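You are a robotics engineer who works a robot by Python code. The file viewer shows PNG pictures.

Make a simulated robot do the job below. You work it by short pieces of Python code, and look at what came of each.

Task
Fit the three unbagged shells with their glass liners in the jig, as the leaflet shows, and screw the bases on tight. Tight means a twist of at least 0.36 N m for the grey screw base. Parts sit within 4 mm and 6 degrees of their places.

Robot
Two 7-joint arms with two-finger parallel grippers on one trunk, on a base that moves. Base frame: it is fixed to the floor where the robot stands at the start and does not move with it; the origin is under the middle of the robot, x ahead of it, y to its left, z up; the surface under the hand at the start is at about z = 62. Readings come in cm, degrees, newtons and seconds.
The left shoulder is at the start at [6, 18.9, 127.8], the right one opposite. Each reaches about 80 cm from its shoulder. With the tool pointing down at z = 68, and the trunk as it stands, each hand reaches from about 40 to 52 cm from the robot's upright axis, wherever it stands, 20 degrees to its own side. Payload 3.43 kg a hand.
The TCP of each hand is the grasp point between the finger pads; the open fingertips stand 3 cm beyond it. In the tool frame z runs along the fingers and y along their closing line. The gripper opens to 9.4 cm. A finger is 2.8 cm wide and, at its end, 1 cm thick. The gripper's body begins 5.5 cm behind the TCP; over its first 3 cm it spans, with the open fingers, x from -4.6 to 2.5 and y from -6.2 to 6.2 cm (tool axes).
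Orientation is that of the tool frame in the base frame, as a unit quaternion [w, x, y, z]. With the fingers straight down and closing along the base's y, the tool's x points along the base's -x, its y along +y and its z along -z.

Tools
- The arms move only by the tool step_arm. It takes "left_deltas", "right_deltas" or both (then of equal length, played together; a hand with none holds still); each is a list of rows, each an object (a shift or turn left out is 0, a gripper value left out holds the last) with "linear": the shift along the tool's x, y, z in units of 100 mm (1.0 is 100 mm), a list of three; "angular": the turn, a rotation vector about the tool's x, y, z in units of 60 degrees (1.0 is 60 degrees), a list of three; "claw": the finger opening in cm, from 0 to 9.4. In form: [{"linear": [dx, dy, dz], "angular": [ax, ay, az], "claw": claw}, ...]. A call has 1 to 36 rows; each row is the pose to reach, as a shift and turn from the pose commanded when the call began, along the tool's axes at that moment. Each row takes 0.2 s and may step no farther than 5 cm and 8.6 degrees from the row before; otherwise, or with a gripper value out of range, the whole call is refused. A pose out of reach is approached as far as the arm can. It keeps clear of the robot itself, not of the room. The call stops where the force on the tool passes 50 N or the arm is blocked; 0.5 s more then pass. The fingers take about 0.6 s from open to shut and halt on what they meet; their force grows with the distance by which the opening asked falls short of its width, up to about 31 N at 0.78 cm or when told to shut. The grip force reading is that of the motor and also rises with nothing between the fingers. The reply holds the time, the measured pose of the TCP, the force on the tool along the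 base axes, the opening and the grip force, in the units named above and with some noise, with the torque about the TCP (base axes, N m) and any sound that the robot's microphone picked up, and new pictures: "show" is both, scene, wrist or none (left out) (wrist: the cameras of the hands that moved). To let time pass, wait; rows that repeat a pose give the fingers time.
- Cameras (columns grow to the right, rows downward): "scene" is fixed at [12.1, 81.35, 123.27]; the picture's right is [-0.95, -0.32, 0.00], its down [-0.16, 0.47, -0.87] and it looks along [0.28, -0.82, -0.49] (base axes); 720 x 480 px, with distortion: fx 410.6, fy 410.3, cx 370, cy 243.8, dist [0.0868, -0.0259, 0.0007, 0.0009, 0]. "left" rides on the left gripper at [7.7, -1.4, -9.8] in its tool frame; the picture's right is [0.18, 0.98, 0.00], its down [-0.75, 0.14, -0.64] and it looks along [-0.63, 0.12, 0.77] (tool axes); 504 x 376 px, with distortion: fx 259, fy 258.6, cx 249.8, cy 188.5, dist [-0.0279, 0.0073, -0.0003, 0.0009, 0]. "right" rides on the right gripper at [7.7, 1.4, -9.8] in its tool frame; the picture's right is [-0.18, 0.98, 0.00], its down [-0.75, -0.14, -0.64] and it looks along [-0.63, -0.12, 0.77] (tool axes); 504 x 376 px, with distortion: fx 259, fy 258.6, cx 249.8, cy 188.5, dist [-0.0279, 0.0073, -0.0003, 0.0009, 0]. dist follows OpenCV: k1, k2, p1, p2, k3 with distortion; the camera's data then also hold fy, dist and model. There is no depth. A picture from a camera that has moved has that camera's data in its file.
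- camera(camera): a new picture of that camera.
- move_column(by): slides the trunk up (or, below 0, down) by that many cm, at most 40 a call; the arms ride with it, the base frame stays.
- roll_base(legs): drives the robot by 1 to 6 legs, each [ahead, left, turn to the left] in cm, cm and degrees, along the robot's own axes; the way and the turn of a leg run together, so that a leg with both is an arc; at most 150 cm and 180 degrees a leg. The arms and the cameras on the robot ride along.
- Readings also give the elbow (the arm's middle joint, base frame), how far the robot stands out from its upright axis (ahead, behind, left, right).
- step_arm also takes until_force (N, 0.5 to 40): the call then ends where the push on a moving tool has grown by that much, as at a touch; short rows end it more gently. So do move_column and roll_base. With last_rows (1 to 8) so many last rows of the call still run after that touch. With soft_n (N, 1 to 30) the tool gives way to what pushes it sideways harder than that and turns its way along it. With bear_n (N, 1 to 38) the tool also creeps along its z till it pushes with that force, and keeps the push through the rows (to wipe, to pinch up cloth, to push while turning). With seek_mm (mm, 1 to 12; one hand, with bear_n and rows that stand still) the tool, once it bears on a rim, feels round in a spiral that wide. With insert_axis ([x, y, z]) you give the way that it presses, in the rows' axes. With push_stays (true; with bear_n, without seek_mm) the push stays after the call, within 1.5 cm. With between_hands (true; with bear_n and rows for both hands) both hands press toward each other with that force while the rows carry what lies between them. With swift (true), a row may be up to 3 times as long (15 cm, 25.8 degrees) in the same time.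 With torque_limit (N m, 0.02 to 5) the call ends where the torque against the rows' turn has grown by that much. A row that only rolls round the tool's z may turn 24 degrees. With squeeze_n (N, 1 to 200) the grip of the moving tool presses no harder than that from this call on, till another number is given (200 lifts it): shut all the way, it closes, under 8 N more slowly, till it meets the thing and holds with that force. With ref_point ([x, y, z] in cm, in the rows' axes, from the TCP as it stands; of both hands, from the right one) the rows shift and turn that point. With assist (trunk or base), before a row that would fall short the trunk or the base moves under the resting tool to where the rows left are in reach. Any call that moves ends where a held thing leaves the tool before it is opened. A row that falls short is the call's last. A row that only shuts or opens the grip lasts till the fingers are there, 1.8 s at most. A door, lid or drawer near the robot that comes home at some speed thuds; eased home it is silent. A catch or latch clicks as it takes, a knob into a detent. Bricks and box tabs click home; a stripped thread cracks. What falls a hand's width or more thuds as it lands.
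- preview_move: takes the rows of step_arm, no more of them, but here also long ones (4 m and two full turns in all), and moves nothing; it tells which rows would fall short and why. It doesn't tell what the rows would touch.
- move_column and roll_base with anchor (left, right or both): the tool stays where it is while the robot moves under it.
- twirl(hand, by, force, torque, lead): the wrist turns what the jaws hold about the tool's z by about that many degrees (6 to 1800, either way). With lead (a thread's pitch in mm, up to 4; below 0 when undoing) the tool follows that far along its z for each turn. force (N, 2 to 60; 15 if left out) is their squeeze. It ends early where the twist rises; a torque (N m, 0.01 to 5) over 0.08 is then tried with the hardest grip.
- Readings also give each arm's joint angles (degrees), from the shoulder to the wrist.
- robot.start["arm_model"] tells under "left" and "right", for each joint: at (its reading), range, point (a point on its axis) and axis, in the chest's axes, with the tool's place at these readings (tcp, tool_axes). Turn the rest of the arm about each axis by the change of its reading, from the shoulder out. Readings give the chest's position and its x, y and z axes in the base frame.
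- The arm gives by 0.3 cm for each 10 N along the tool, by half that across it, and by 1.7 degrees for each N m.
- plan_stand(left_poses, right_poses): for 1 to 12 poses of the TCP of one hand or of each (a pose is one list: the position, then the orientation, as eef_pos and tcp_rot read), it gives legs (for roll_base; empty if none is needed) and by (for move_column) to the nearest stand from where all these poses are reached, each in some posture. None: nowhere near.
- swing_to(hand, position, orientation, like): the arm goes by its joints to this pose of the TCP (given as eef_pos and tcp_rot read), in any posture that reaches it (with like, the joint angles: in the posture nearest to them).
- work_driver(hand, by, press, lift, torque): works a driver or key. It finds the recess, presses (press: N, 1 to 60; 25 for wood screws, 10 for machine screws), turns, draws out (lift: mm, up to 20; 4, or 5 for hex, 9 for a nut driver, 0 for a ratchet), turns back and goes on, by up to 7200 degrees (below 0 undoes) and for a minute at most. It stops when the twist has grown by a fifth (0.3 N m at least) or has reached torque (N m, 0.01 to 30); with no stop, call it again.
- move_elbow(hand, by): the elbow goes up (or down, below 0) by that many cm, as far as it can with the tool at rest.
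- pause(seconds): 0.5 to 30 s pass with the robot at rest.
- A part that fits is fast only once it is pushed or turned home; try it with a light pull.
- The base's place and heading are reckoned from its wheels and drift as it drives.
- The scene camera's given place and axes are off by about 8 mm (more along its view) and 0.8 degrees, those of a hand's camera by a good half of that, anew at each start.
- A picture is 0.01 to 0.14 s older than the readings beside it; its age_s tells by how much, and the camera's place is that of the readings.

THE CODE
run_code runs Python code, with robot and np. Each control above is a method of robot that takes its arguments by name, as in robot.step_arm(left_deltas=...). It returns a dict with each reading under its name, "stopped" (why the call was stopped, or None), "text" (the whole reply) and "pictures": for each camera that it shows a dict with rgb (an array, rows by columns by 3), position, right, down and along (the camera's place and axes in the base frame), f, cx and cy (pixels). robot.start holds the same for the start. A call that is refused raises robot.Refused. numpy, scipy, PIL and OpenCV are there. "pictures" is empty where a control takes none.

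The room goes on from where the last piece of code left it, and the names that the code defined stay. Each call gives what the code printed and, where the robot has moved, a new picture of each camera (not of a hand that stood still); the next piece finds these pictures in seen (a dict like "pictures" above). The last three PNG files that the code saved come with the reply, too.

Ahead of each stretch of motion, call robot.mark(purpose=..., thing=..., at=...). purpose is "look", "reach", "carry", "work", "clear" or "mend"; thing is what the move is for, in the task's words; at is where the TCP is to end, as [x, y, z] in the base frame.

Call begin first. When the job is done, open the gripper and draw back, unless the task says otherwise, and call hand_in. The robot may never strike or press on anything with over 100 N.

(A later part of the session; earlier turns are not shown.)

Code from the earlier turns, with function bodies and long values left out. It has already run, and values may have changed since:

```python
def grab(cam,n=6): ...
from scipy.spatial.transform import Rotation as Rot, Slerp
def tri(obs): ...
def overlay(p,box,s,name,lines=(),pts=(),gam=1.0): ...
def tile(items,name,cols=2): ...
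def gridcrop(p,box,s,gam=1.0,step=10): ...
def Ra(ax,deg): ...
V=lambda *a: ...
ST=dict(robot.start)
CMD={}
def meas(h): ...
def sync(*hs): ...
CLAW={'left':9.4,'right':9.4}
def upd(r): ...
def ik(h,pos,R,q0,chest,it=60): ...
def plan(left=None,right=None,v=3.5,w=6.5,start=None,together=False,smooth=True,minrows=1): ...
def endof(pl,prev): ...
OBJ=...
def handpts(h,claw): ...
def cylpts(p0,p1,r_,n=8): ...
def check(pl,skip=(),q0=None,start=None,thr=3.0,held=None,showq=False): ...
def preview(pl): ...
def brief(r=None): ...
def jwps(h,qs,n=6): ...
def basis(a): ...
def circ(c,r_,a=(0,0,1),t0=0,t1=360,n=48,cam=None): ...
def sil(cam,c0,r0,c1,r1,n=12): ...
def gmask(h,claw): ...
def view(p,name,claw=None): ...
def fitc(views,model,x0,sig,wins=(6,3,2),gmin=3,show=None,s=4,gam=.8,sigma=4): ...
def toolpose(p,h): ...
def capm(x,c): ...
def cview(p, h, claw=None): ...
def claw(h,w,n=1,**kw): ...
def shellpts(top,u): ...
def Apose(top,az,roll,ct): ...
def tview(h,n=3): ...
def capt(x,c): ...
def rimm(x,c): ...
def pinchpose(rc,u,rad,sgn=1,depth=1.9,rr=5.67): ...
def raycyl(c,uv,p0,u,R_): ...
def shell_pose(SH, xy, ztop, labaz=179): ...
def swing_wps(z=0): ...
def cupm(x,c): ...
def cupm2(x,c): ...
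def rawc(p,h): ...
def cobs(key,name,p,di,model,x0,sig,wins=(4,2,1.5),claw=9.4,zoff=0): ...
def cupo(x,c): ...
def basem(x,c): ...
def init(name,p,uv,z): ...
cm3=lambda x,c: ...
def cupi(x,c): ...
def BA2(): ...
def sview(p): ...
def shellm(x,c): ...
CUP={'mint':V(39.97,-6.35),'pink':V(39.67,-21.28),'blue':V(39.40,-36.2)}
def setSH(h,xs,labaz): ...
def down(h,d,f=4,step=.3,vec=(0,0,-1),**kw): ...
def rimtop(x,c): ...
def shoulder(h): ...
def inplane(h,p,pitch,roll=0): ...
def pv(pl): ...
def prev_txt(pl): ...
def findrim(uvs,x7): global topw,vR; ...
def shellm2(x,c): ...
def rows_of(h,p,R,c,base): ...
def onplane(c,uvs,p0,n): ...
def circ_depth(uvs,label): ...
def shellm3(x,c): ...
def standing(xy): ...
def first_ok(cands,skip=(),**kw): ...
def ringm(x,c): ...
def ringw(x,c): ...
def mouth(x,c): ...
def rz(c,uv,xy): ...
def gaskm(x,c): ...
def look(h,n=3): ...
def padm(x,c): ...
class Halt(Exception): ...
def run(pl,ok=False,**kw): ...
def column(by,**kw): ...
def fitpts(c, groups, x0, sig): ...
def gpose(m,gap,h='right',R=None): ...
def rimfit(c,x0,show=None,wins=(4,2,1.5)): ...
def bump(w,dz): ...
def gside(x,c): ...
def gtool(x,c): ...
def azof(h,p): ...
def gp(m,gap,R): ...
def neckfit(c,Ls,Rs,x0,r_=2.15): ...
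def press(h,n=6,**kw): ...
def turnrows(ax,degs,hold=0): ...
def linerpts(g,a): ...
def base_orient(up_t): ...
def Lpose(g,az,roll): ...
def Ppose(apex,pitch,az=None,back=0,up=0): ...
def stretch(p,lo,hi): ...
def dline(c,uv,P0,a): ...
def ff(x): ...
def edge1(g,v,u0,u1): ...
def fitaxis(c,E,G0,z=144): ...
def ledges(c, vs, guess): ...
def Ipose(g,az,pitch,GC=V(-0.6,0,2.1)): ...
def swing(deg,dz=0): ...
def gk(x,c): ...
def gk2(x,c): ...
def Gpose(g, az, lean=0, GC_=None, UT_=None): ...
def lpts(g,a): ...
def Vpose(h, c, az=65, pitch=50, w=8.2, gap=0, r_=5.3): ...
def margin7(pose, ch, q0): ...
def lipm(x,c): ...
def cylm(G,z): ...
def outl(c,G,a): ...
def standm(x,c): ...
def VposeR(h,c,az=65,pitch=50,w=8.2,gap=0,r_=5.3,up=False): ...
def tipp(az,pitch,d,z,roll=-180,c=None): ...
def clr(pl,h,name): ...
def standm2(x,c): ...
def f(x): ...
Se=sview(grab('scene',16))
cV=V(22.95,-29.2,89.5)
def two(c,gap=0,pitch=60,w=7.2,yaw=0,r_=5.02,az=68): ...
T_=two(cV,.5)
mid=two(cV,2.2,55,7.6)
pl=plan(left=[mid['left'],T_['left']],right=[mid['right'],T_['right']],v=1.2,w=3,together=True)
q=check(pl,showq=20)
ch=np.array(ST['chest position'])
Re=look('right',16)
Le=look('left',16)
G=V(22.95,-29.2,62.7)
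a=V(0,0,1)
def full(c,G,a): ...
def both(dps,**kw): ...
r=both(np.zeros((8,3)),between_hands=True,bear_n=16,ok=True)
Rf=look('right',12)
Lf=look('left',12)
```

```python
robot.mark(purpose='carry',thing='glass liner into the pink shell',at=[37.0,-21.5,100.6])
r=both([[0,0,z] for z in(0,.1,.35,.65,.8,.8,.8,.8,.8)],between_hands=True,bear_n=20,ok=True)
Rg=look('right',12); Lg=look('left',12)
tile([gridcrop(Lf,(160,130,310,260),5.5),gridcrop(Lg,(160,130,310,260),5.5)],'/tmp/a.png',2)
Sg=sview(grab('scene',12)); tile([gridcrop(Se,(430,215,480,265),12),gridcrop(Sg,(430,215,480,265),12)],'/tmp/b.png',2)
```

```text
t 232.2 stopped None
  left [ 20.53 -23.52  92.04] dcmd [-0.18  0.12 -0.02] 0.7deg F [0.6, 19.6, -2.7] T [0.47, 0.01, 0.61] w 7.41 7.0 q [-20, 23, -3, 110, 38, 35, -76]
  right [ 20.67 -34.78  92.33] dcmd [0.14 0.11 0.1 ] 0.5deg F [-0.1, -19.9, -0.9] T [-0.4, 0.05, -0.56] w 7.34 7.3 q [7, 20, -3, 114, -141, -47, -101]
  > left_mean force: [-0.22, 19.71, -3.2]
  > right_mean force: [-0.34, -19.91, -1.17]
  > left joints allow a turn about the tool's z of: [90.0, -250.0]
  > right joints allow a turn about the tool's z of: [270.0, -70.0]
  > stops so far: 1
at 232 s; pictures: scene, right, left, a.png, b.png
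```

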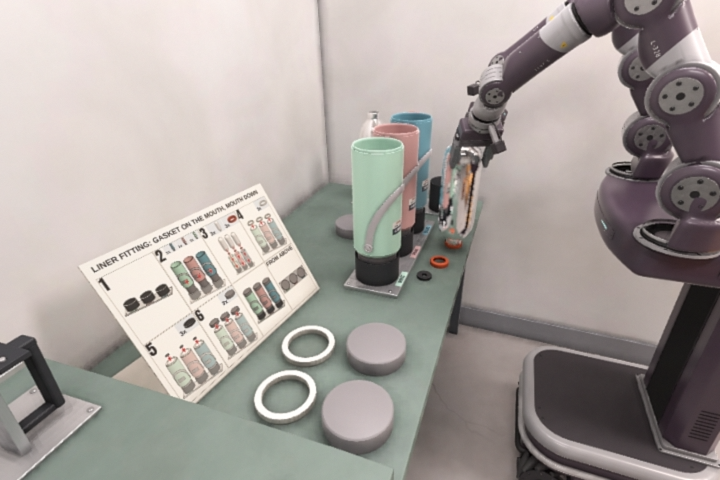

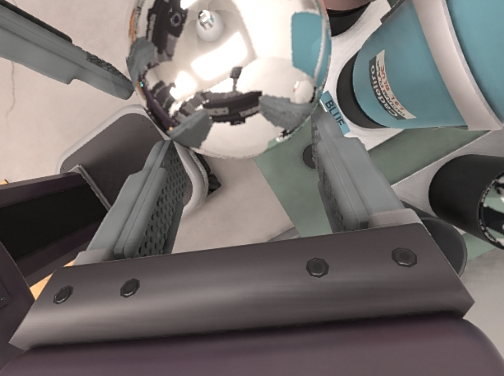

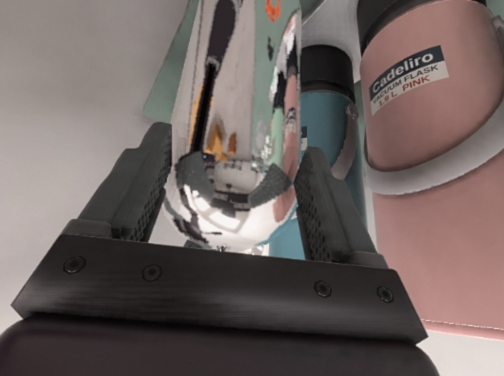

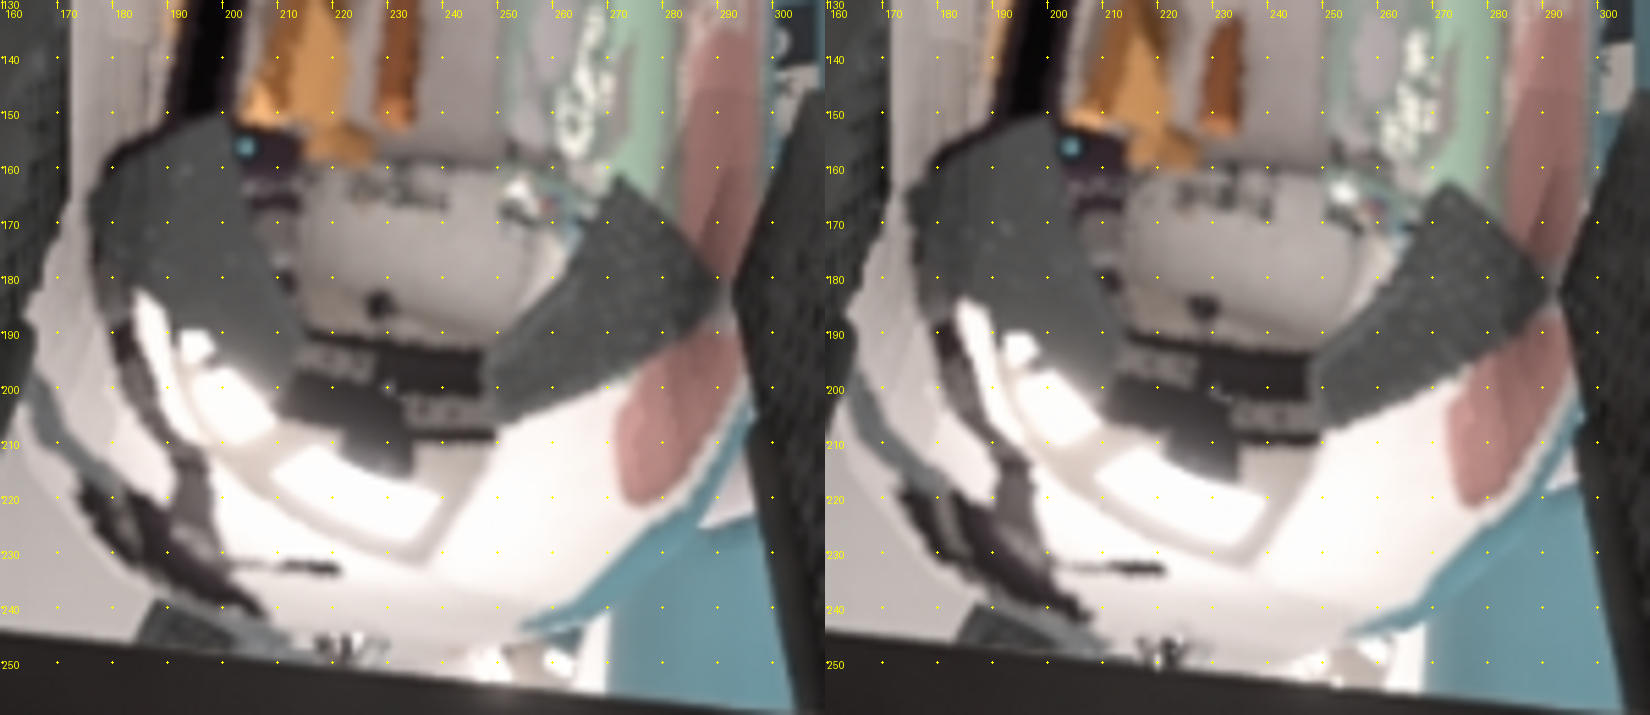

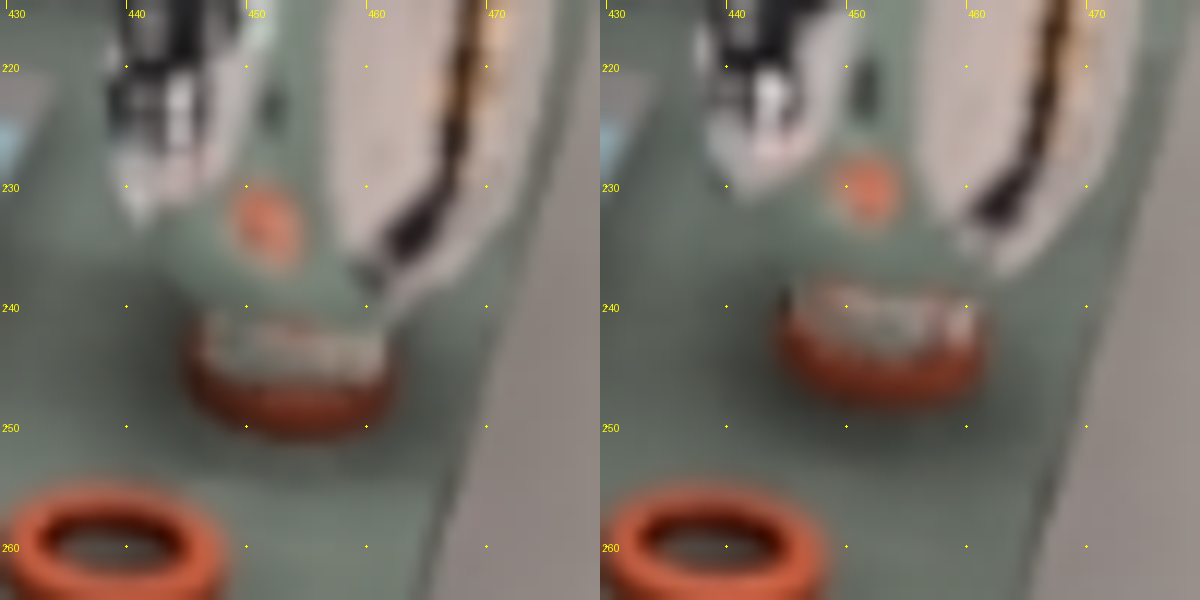

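```python
r=column(38.5)
Rh=look('right',10); Lh=look('left',10)
tile([gridcrop(Lg,(160,130,310,260),5.5),gridcrop(Lh,(160,130,310,260),5.5)],'/tmp/a.png',2)
Sh=sview(grab('scene',12)); gridcrop(Sh,(340,0,520,170),5).save('/tmp/b.png')
mid0=(CMD['left'][0]+CMD['right'][0])/2; print(mid0)
d=V(39.32,-21.53,0)-V(22.95,-29.2,0)
def bothplan(wps,v=2.5,minrows=1):
    pl=plan(left=[(CMD['left'][0]+np.array(w_,float),CMD['left'][1]) for w_ in wps],v=v,minrows=minrows); dp=pl['left'][0]-CMD['left'][0]
    return {h:(CMD[h][0]+dp,np.array([CMD[h][1]]*len(dp)),np.full(len(dp),CLAW[h])) for h in('left','right')}
pl=bothplan([d]); check(pl,showq=20,skip=('stand',)); print(prev_txt(pl)[:300])
```

```text
t 237.4 stopped None
  left [ 20.75 -23.63 130.43] dcmd [0. 0. 0.] 0.0deg F [0.3, 19.2, -3.3] T [0.47, 0.06, 0.64] w 7.41 7.2 q [-20, 24, -4, 110, 38, 35, -76]
  right [ 20.68 -34.75 130.66] dcmd [0. 0. 0.] 0.0deg F [-0.1, -20.3, -1.5] T [-0.41, 0.08, -0.71] w 7.32 6.2 q [7, 20, -3, 114, -141, -47, -101]
  > stops so far: 1
[ 20.71 -29.19 130.55]
left 0 [ 21. -23. 130.] [-19.  26.  -5. 108.  37.  36. -75.] 0.0 0.0
right 0 [ 21. -34. 131.] [   7.   22.   -3.  112. -141.  -47. -100.] 0.0 0.0
left 8 [ 37. -16. 130.] [ -6.  54. -17.  75.  30.  55. -75.] 0.5 2.0
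right 8 [ 37. -27. 131.] [  -3.   51.   -9.   66. -150.  -61.  -76.] 0.0 0.0
rows 9 ikerr {'left': [0.5, 2.0], 'right': [0.0, 0.0]} near {}
left hand would fall short: row 8, 9 (row 8: joint 6 at its end (1 is at the shoulder); short by 1.7 cm and 0.0 degrees; another posture of the arm reaches the last pose; with assist the robot looks for a place from which the rows
at 237 s; pictures: scene, right, left, a.png, b.png
```

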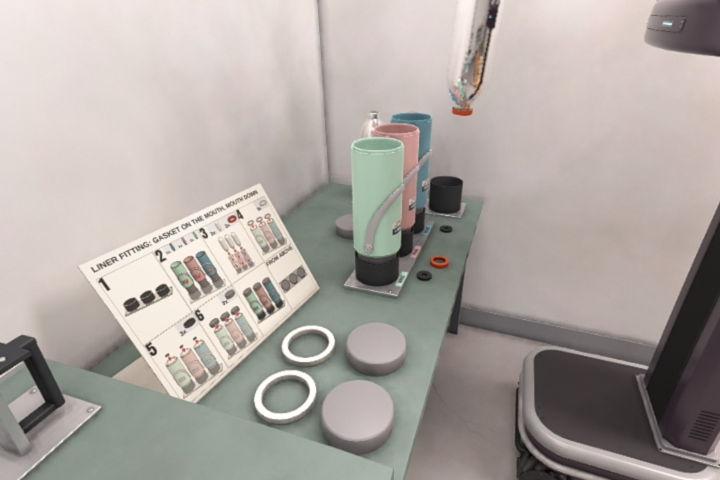

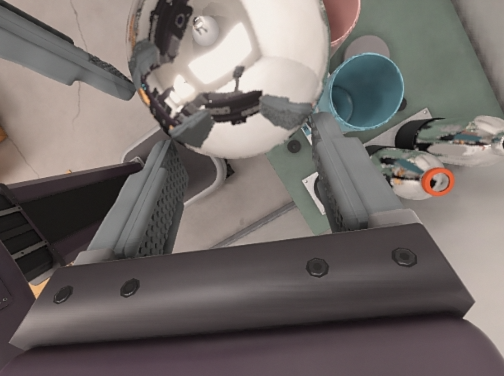

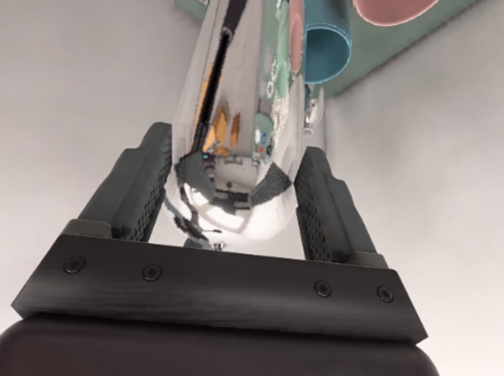

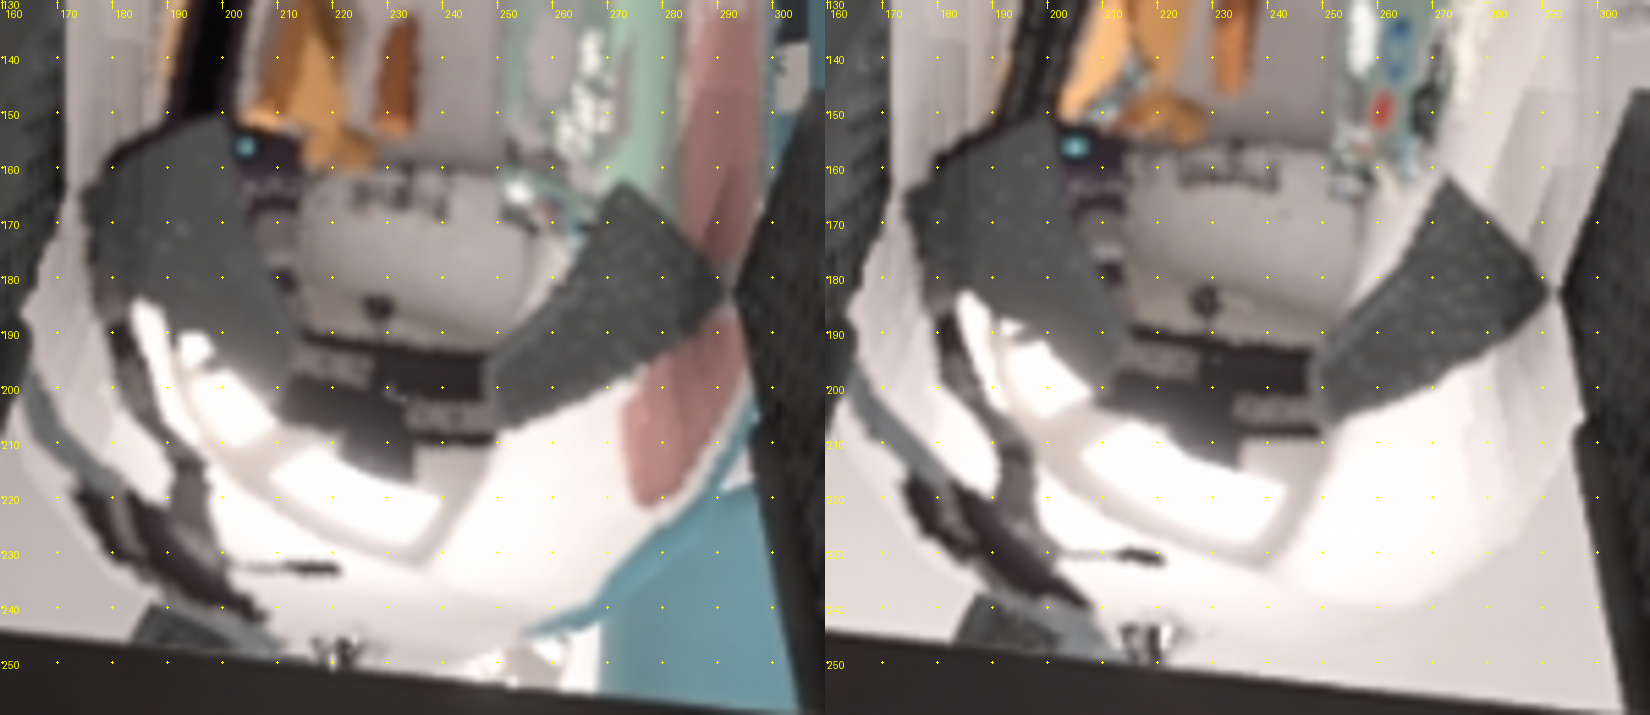

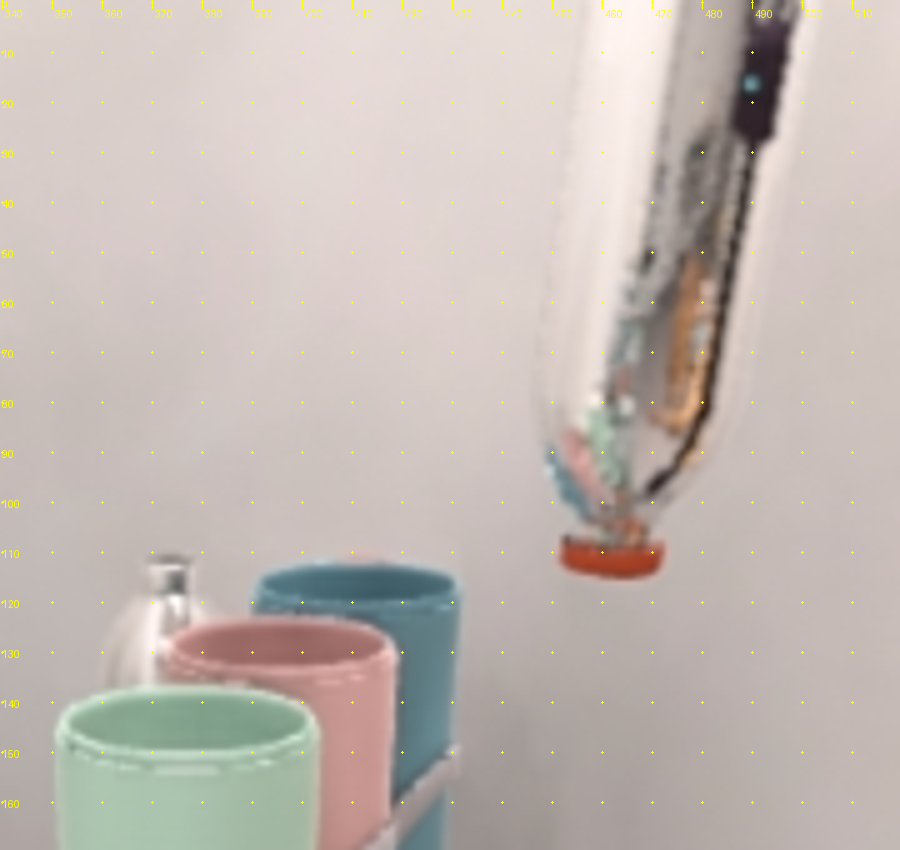

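```python
tile([gridcrop(Rg,(185,0,235,50),14,step=5),gridcrop(Rh,(185,0,235,50),14,step=5)],'/tmp/a.png',2)
tile([gridcrop(Lg,(205,232,240,258),20,step=5),gridcrop(Lh,(205,232,240,258),20,step=5)],'/tmp/b.png',2)
def gsc(x,c):
    G=V(x[0],-29.2,x[1]); return sil(c,G-V(0,0,.4),2.57,G+V(0,0,.4),2.57,5)+[circ(G-V(0,0,.6),2.5,t0=-60,t1=60,n=16,cam=c)]
print(fitc([Se],gsc,np.array([22.9,62.7]),np.array([1.,1.]),wins=(2.5,1.5)))
print(fitc([Sg],gsc,np.array([23.1,63.5]),np.array([1.,1.]),wins=(2.5,1.5)))
print(fitc([Sh],gsc,np.array([24.5,101.8]),np.array([1.,1.]),wins=(4,2.5,1.5),show='/tmp/c.png'))
```

```text
fit [22.88 62.94] n 23 med 0.03 px
[22.88 62.94]
fit [23.1  63.86] n 23 med 0.10 px
[23.1  63.86]
fit [ 24.73 101.93] n 26 med 0.12 px
[ 24.73 101.93]
at 237 s; pictures: a.png, b.png, c.png
```

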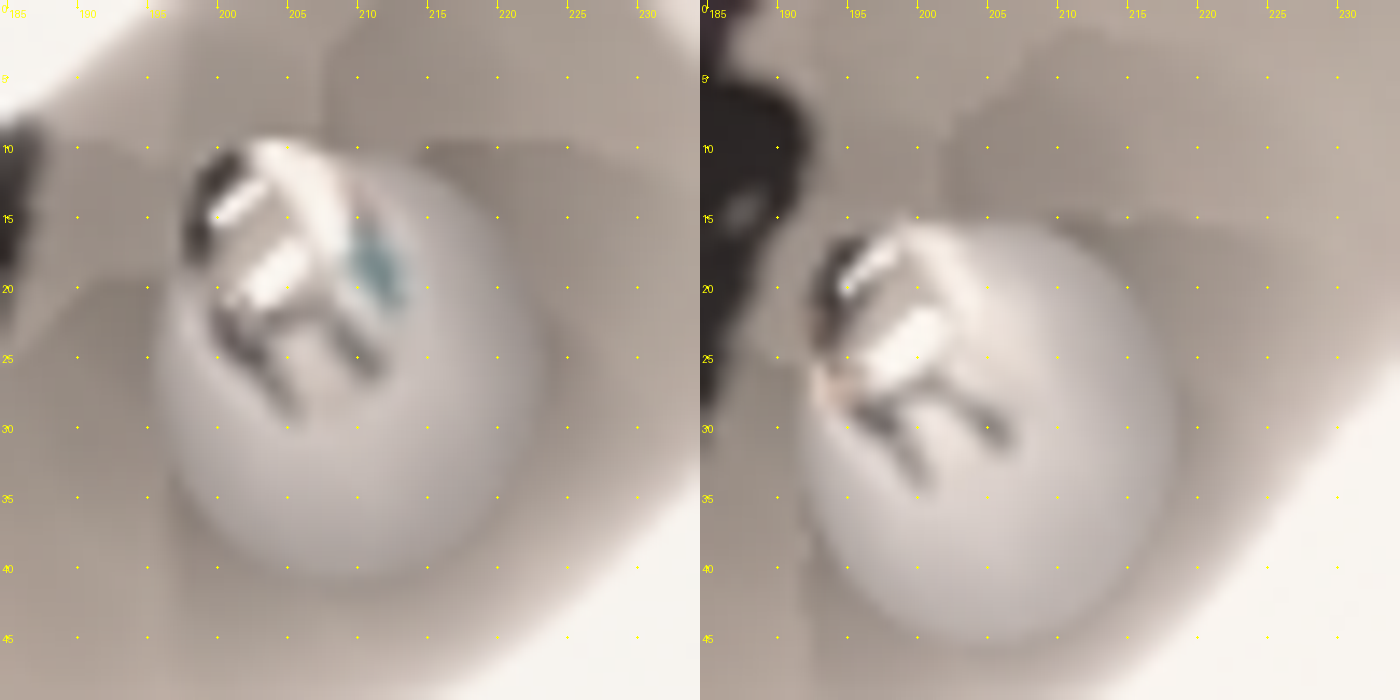

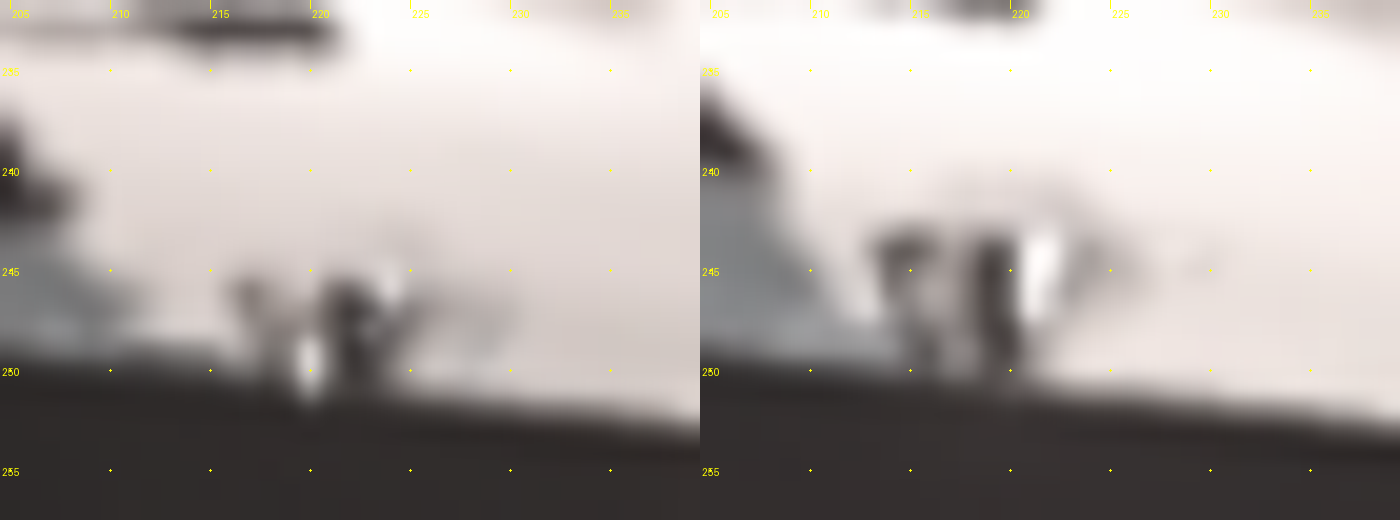

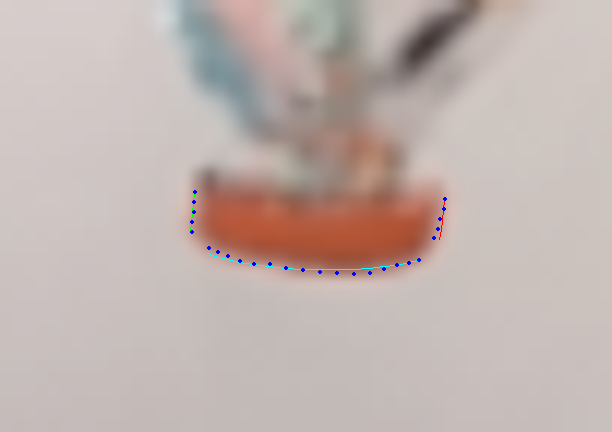

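```python
def rigid(base,c,d,rv=(0,0,0)):
    Z=Rot.from_rotvec(np.radians(rv)).as_matrix() if not isinstance(rv,np.ndarray) or rv.shape==(3,) else rv
    return {h:(c+np.array(d,float)+Z@(base[h][0]-c),Z@base[h][1]) for h in base}
def rigidplan(base,c,keys,n):
    # keys: list of (shift, rotvec in degrees); eased rows along the polyline through them
    K=[(V(0,0,0),V(0,0,0))]+[(np.array(d,float),np.array(r_,float)) for d,r_ in keys]
    L=np.array([max(np.linalg.norm(K[i+1][0]-K[i][0]),np.linalg.norm(K[i+1][1]-K[i][1])/2,1e-3) for i in range(len(K)-1)]); tk=np.r_[0,np.cumsum(L)]/L.sum()
    u=np.arange(1,n+1)/n; e=min(.5,2.5/n); s=np.where(u<e,u*u/(2*e),np.where(u>1-e,1-e-(1-u)**2/(2*e),u-e/2))/(1-e)
    out={h:([],[],np.full(n,CLAW[h])) for h in base}
    for t in s:
        d=np.array([np.interp(t,tk,[k[0][j] for k in K]) for j in range(3)]); r_=np.array([np.interp(t,tk,[k[1][j] for k in K]) for j in range(3)])
        T=rigid(base,c,d,r_)
        for h in base: out[h][0].append(T[h][0]); out[h][1].append(T[h][1])
    return {h:(np.array(o[0]),np.array(o[1]),o[2]) for h,o in out.items()}
def toe(base,deg):
    out={}
    for h,s in(('left',1),('right',-1)):
        p,R=base[h]; fr=p+R@(V(-1.4,3.7,2.97) if h=='left' else V(1.4,3.7,2.97)); Z=Ra('z',s*deg); out[h]=(fr+Z@(p-fr),Z@R)
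    return out
B0={h:CMD[h] for h in CMD}
for h in B0: print(h,[(B0[h][0]+B0[h][1]@V(-1.4 if h=='left' else 1.4,s*3.7,2.97)).round(2) for s in(1,-1)])
cC=V(22.95,-29.2,128.7)
for yaw in(10,16,22):
    rv=np.degrees((Rot.from_euler('z',yaw,degrees=True)*Rot.from_euler('y',3.4,degrees=True)).as_rotvec())
    pl=rigidplan(B0,cC,[(V(16.4,7.7,-1.2),rv)],12); check(pl,showq=20,skip=('stand',)); print(prev_txt(pl)[:200])
```

```text
left [array([ 25.21, -24.62, 128.53]), array([ 18.41, -27.54, 128.5 ])]
right [array([ 25.14, -33.78, 128.76]), array([ 18.36, -30.83, 128.73])]
left 0 [ 21. -23. 130.] [-20.  25.  -5. 109.  37.  36. -75.] 0.0 0.0
right 0 [ 21. -35. 131.] [   7.   21.   -3.  113. -141.  -48. -100.] 0.0 0.0
left 11 [ 36. -16. 129.] [ -7.  50.  -8.  71.  28.  54. -63.] 0.0 0.0
right 11 [ 38. -27. 130.] [  -2.   63.   -9.   45. -152.  -77.  -79.] 0.0 0.0
rows 12 ikerr {'left': [0.0, 0.0], 'right': [0.0, 0.0]} near {}
every row is in reach
left 0 [ 21. -23. 130.] [-20.  25.  -5. 109.  37.  36. -75.] 0.0 0.0
right 0 [ 21. -35. 131.] [   7.   21.   -3.  113. -141.  -48. -101.] 0.0 0.0
left 11 [ 36. -17. 129.] [ -8.  47.  -8.  76.  27.  49. -57.] 0.0 0.0
right 11 [ 39. -27. 130.] [  -2.   73.   -9.   25. -152.  -89.  -79.] 0.0 0.0
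rows 12 ikerr {'left': [0.0, 0.0], 'right': [0.0, 0.0]} near {}
every row is in reach
left 0 [ 21. -23. 130.] [-20.  25.  -5. 109.  37.  36. -75.] 0.0 0.0
right 0 [ 21. -35. 131.] [   7.   21.   -3.  113. -141.  -48. -101.] 0.0 0.0
left 11 [ 35. -17. 129.] [-10.  45.  -8.  80.  26.  44. -50.] 0.0 0.0
right 11 [ 39. -27. 130.] [  -2.   83.  -15.   12. -152.  -99.  -81.] 1.3 1.1
rows 12 ikerr {'left': [0.0, 0.0], 'right': [1.3, 1.1]} near {}
right hand would fall short: row 11, 12 (row 11: the arm is stretched; short by 0.9 cm and 1.0 degrees; no clear posture reaches the last pose from here; it does with the base 10.0 cm ahead and 0.0 to
at 237 s; pictures: scene
```

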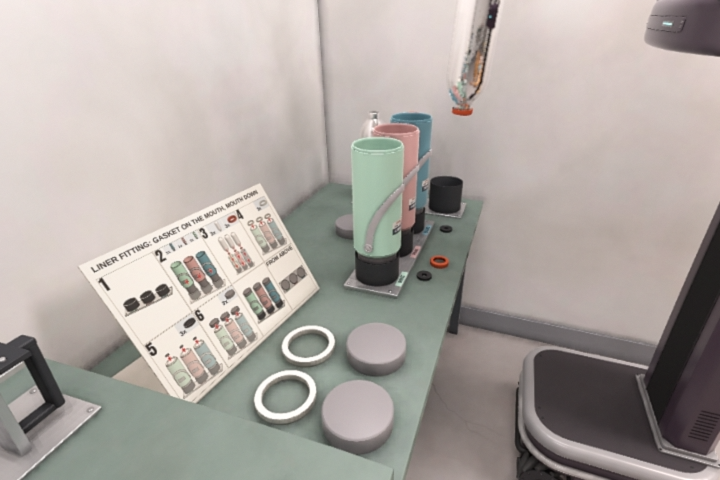

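```python
B0={h:CMD[h] for h in CMD}
keys=[toe(B0,.8),toe(B0,1.5)]
B1=keys[-1]
for t in(.25,.6,.9,1,1): keys.append(rigid(B1,cC,(0,0,0),(0,3.2*t,0)))
pl={h:(np.array([k[h][0] for k in keys]),np.array([k[h][1] for k in keys]),np.full(len(keys),CLAW[h])) for h in B0}
t=prev_txt(pl); print(t[:200])
if 'every row' in t:
    r=run(pl,between_hands=True,bear_n=22,ok=True)
    Ri=look('right',10); Li=look('left',10); Si=sview(grab('scene',12))
    tile([gridcrop(Rh,(185,0,235,50),10,step=5),gridcrop(Ri,(185,0,235,50),10,step=5),gridcrop(Lh,(200,225,250,258),10,step=5),gridcrop(Li,(200,225,250,258),10,step=5)],'/tmp/a.png',2)
    print(fitc([Si],gsc,np.array([23.2,101.8]),np.array([1.,1.]),wins=(4,2.5,1.5)))
```

```text
every row is in reach
t 239.0 stopped None
  left [ 20.81 -23.82 130.65] dcmd [-0.02 -0.07  0.1 ] 0.3deg F [1.6, 22.1, -4.2] T [0.56, 0.05, 0.48] w 7.49 9.7 q [-20, 25, -5, 108, 36, 38, -71]
  right [ 20.86 -34.74 130.75] dcmd [ 0.09 -0.11 -0.03] 0.7deg F [-1.6, -23.2, -1.0] T [-0.48, 0.08, -0.35] w 7.38 9.3 q [6, 22, -4, 112, -144, -50, -95]
  > left joints allow a turn about the tool's z of: [100.0, -240.0]
  > right joints allow a turn about the tool's z of: [260.0, -70.0]
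  > stops so far: 1
fit [ 23.62 101.89] n 26 med 0.02 px
[ 23.62 101.89]
at 239 s; pictures: scene, right, left, a.png
```

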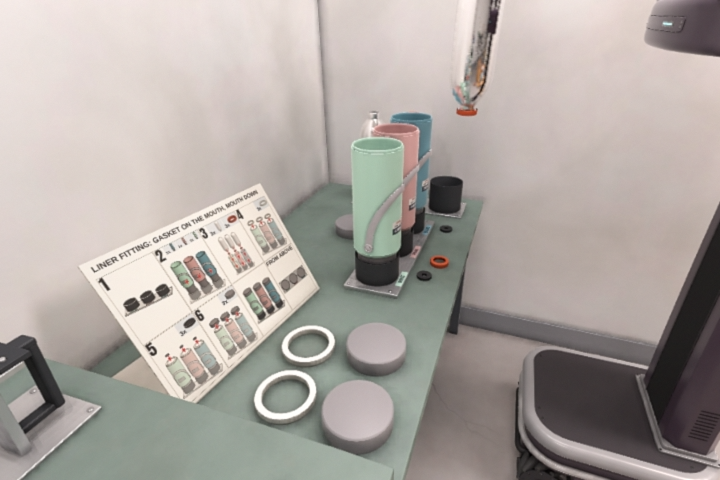

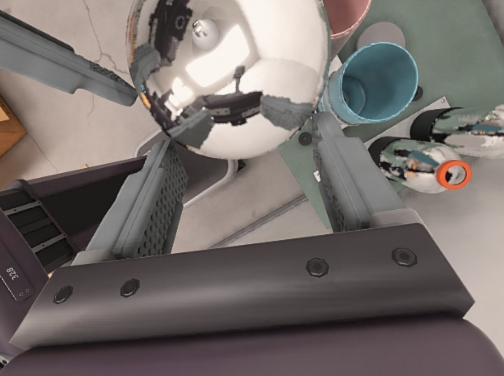

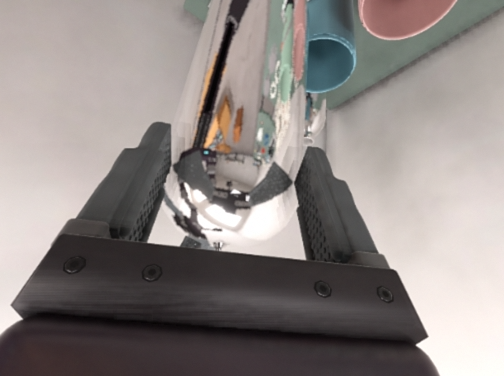

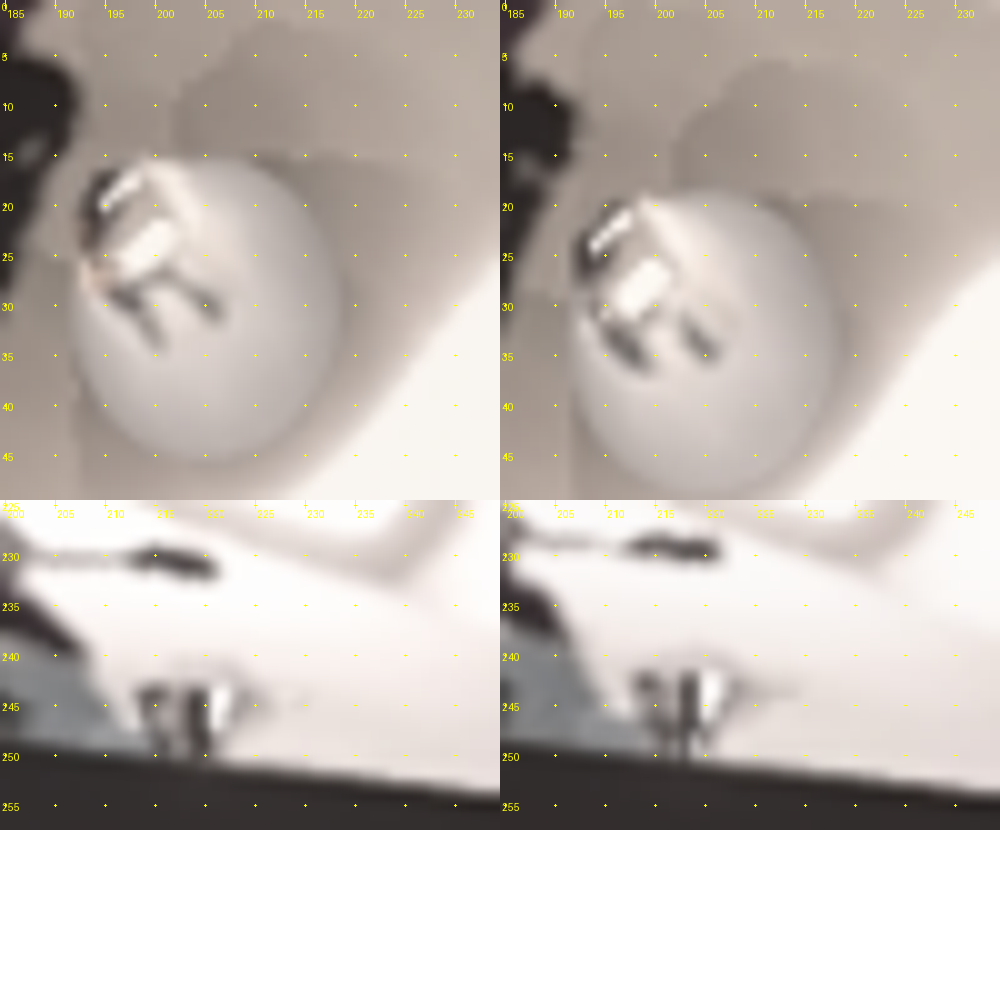

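```python
Li=look('left',24)
Tp,res=tri([(Li,(219,242)),(Ri,(201.5,31))]); print('pip base',Tp,res)
Tg,res=tri([(Lg,(222,246.5)),(Rg,(206,22))]); print('pip base before',Tg,res)
a=V(0,0,1); Gv=Tp-a*30.4
tile([overlay(stretch(Li,110,235),(150,0,340,260),3.6,None,outl(Li,Gv,a)),overlay(stretch(Lg,70,215),(150,0,340,260),3.6,None,outl(Lg,Tg-a*30.4,a))],'/tmp/a.png',2)
gridcrop(stretch(Li,110,235),(170,0,330,130),7).save('/tmp/b.png')
```

```text
pip base [ 23.05 -29.14 132.32] [array([0.9, 0.3]), array([-0.8,  1.8])]
pip base before [ 22.95 -29.04  94.08] [array([1.6, 0.5]), array([-1.4,  3.2])]
at 239 s; pictures: a.png, b.png
```

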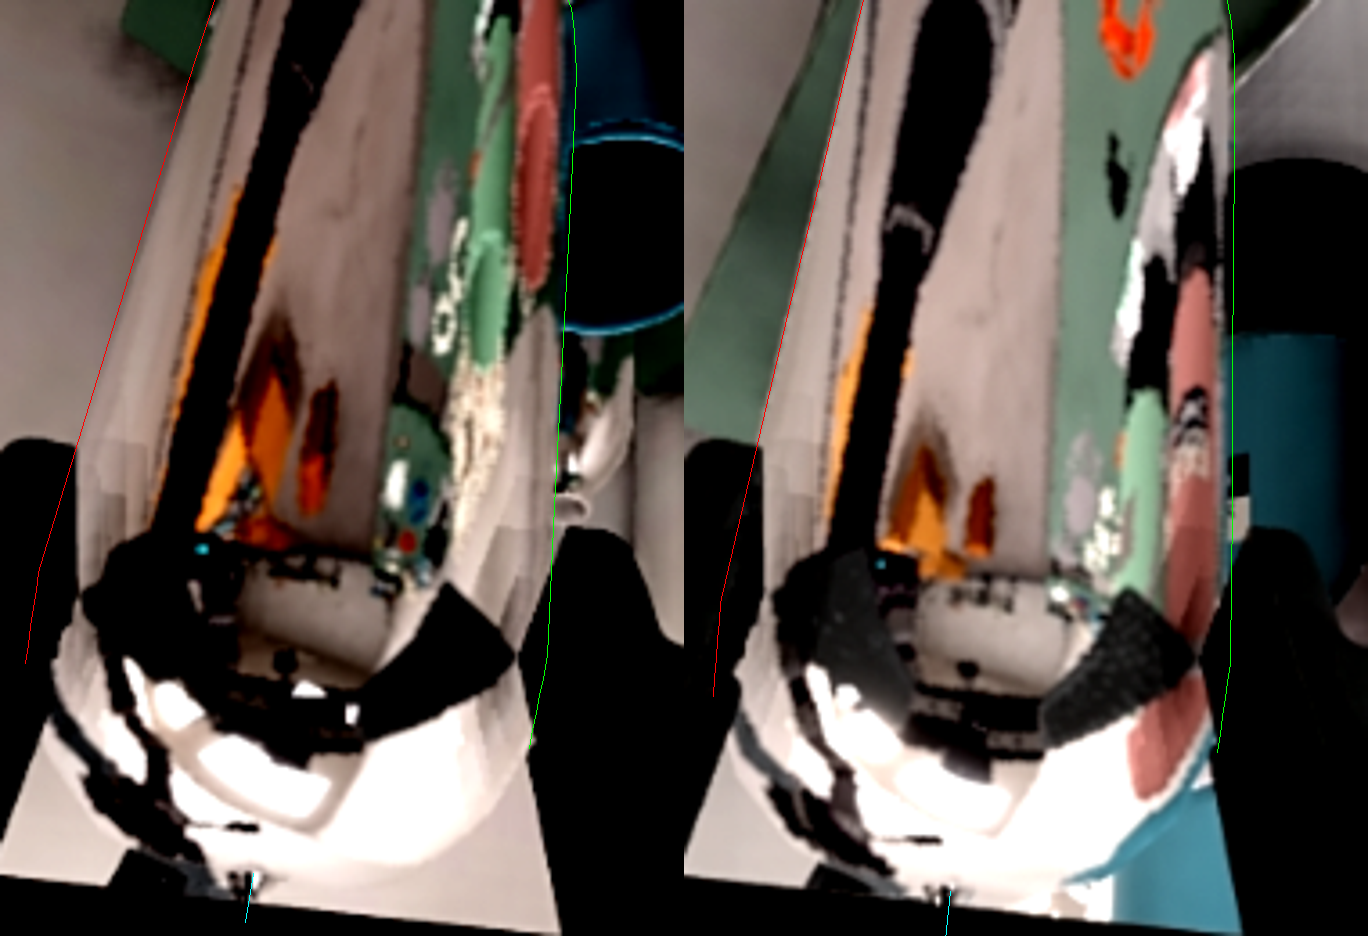

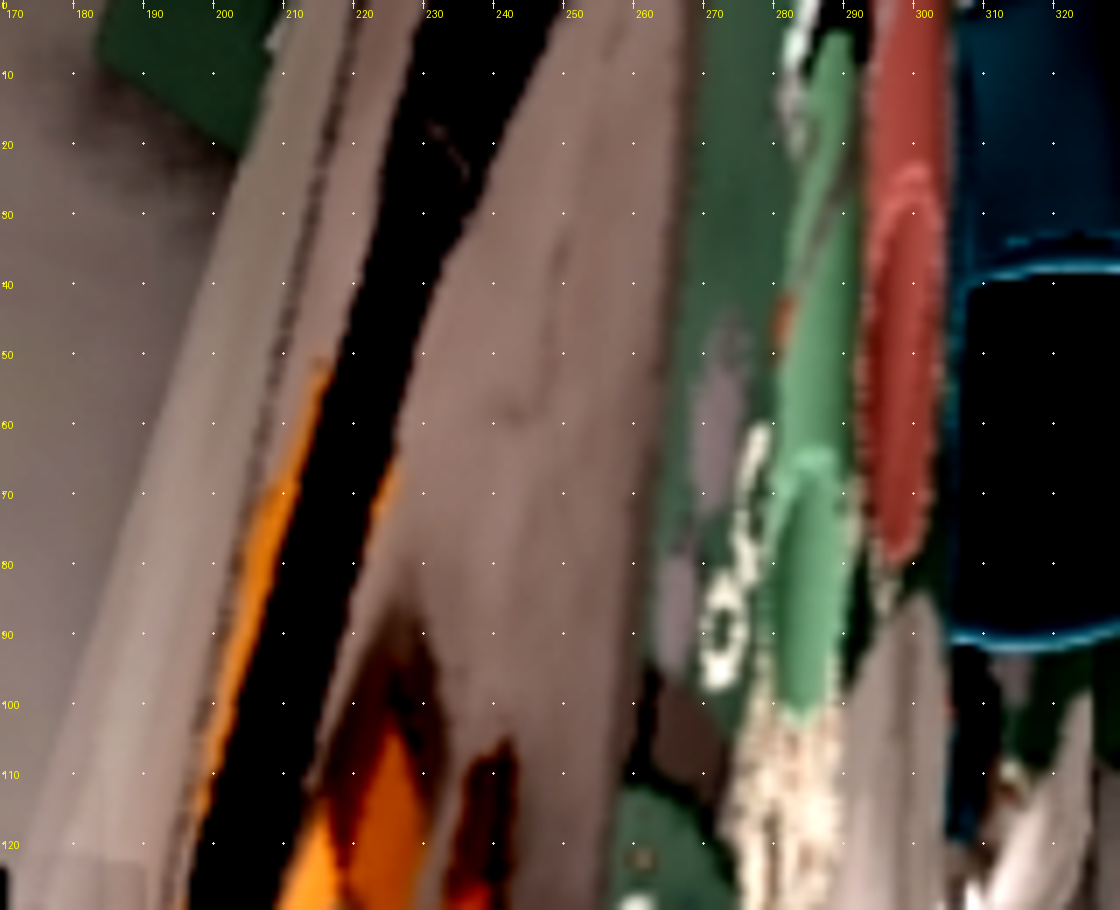

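```python
robot.mark(purpose='carry',thing='glass liner into the pink shell',at=[37.0,-21.5,100.6])
r=upd(robot.roll_base(legs=[[16.05,7.95,0]],until_force=15)); sync(); brief()
Rj=look('right',10); Lj=look('left',16); Sj=sview(grab('scene',12))
tile([gridcrop(Ri,(185,0,235,50),10,step=5),gridcrop(Rj,(185,0,235,50),10,step=5),gridcrop(Li,(200,225,250,258),10,step=5),gridcrop(Lj,(200,225,250,258),10,step=5)],'/tmp/a.png',2)
ov=[circ(V(*CUP[k][:2],98.1),r_) for k in CUP for r_ in(5.49,5.8)]
overlay(Sj,(340,40,470,170),7,'/tmp/b.png',ov+[circ(V(39.32,-21.53,101.8),2.57)])
tile([overlay(Rj,(100,0,504,260),2.4,None,ov),overlay(Lj,(100,0,504,260),2.4,None,ov)],'/tmp/c.png',2)
```

```text
t 243.0 stopped None
  left [ 37.06 -15.96 130.58] dcmd [0. 0. 0.] 0.0deg F [0.5, 22.7, -3.1] T [0.49, 0.05, 0.46] w 7.49 10.7 q [-20, 25, -5, 108, 36, 39, -71]
  right [ 37.12 -26.97 130.89] dcmd [0. 0. 0.] 0.0deg F [-0.8, -21.4, -0.8] T [-0.46, 0.04, -0.4] w 7.38 9.3 q [7, 21, -4, 112, -144, -50, -95]
  > stops so far: 1
at 243 s; pictures: scene, right, left, a.png, b.png, c.png
```

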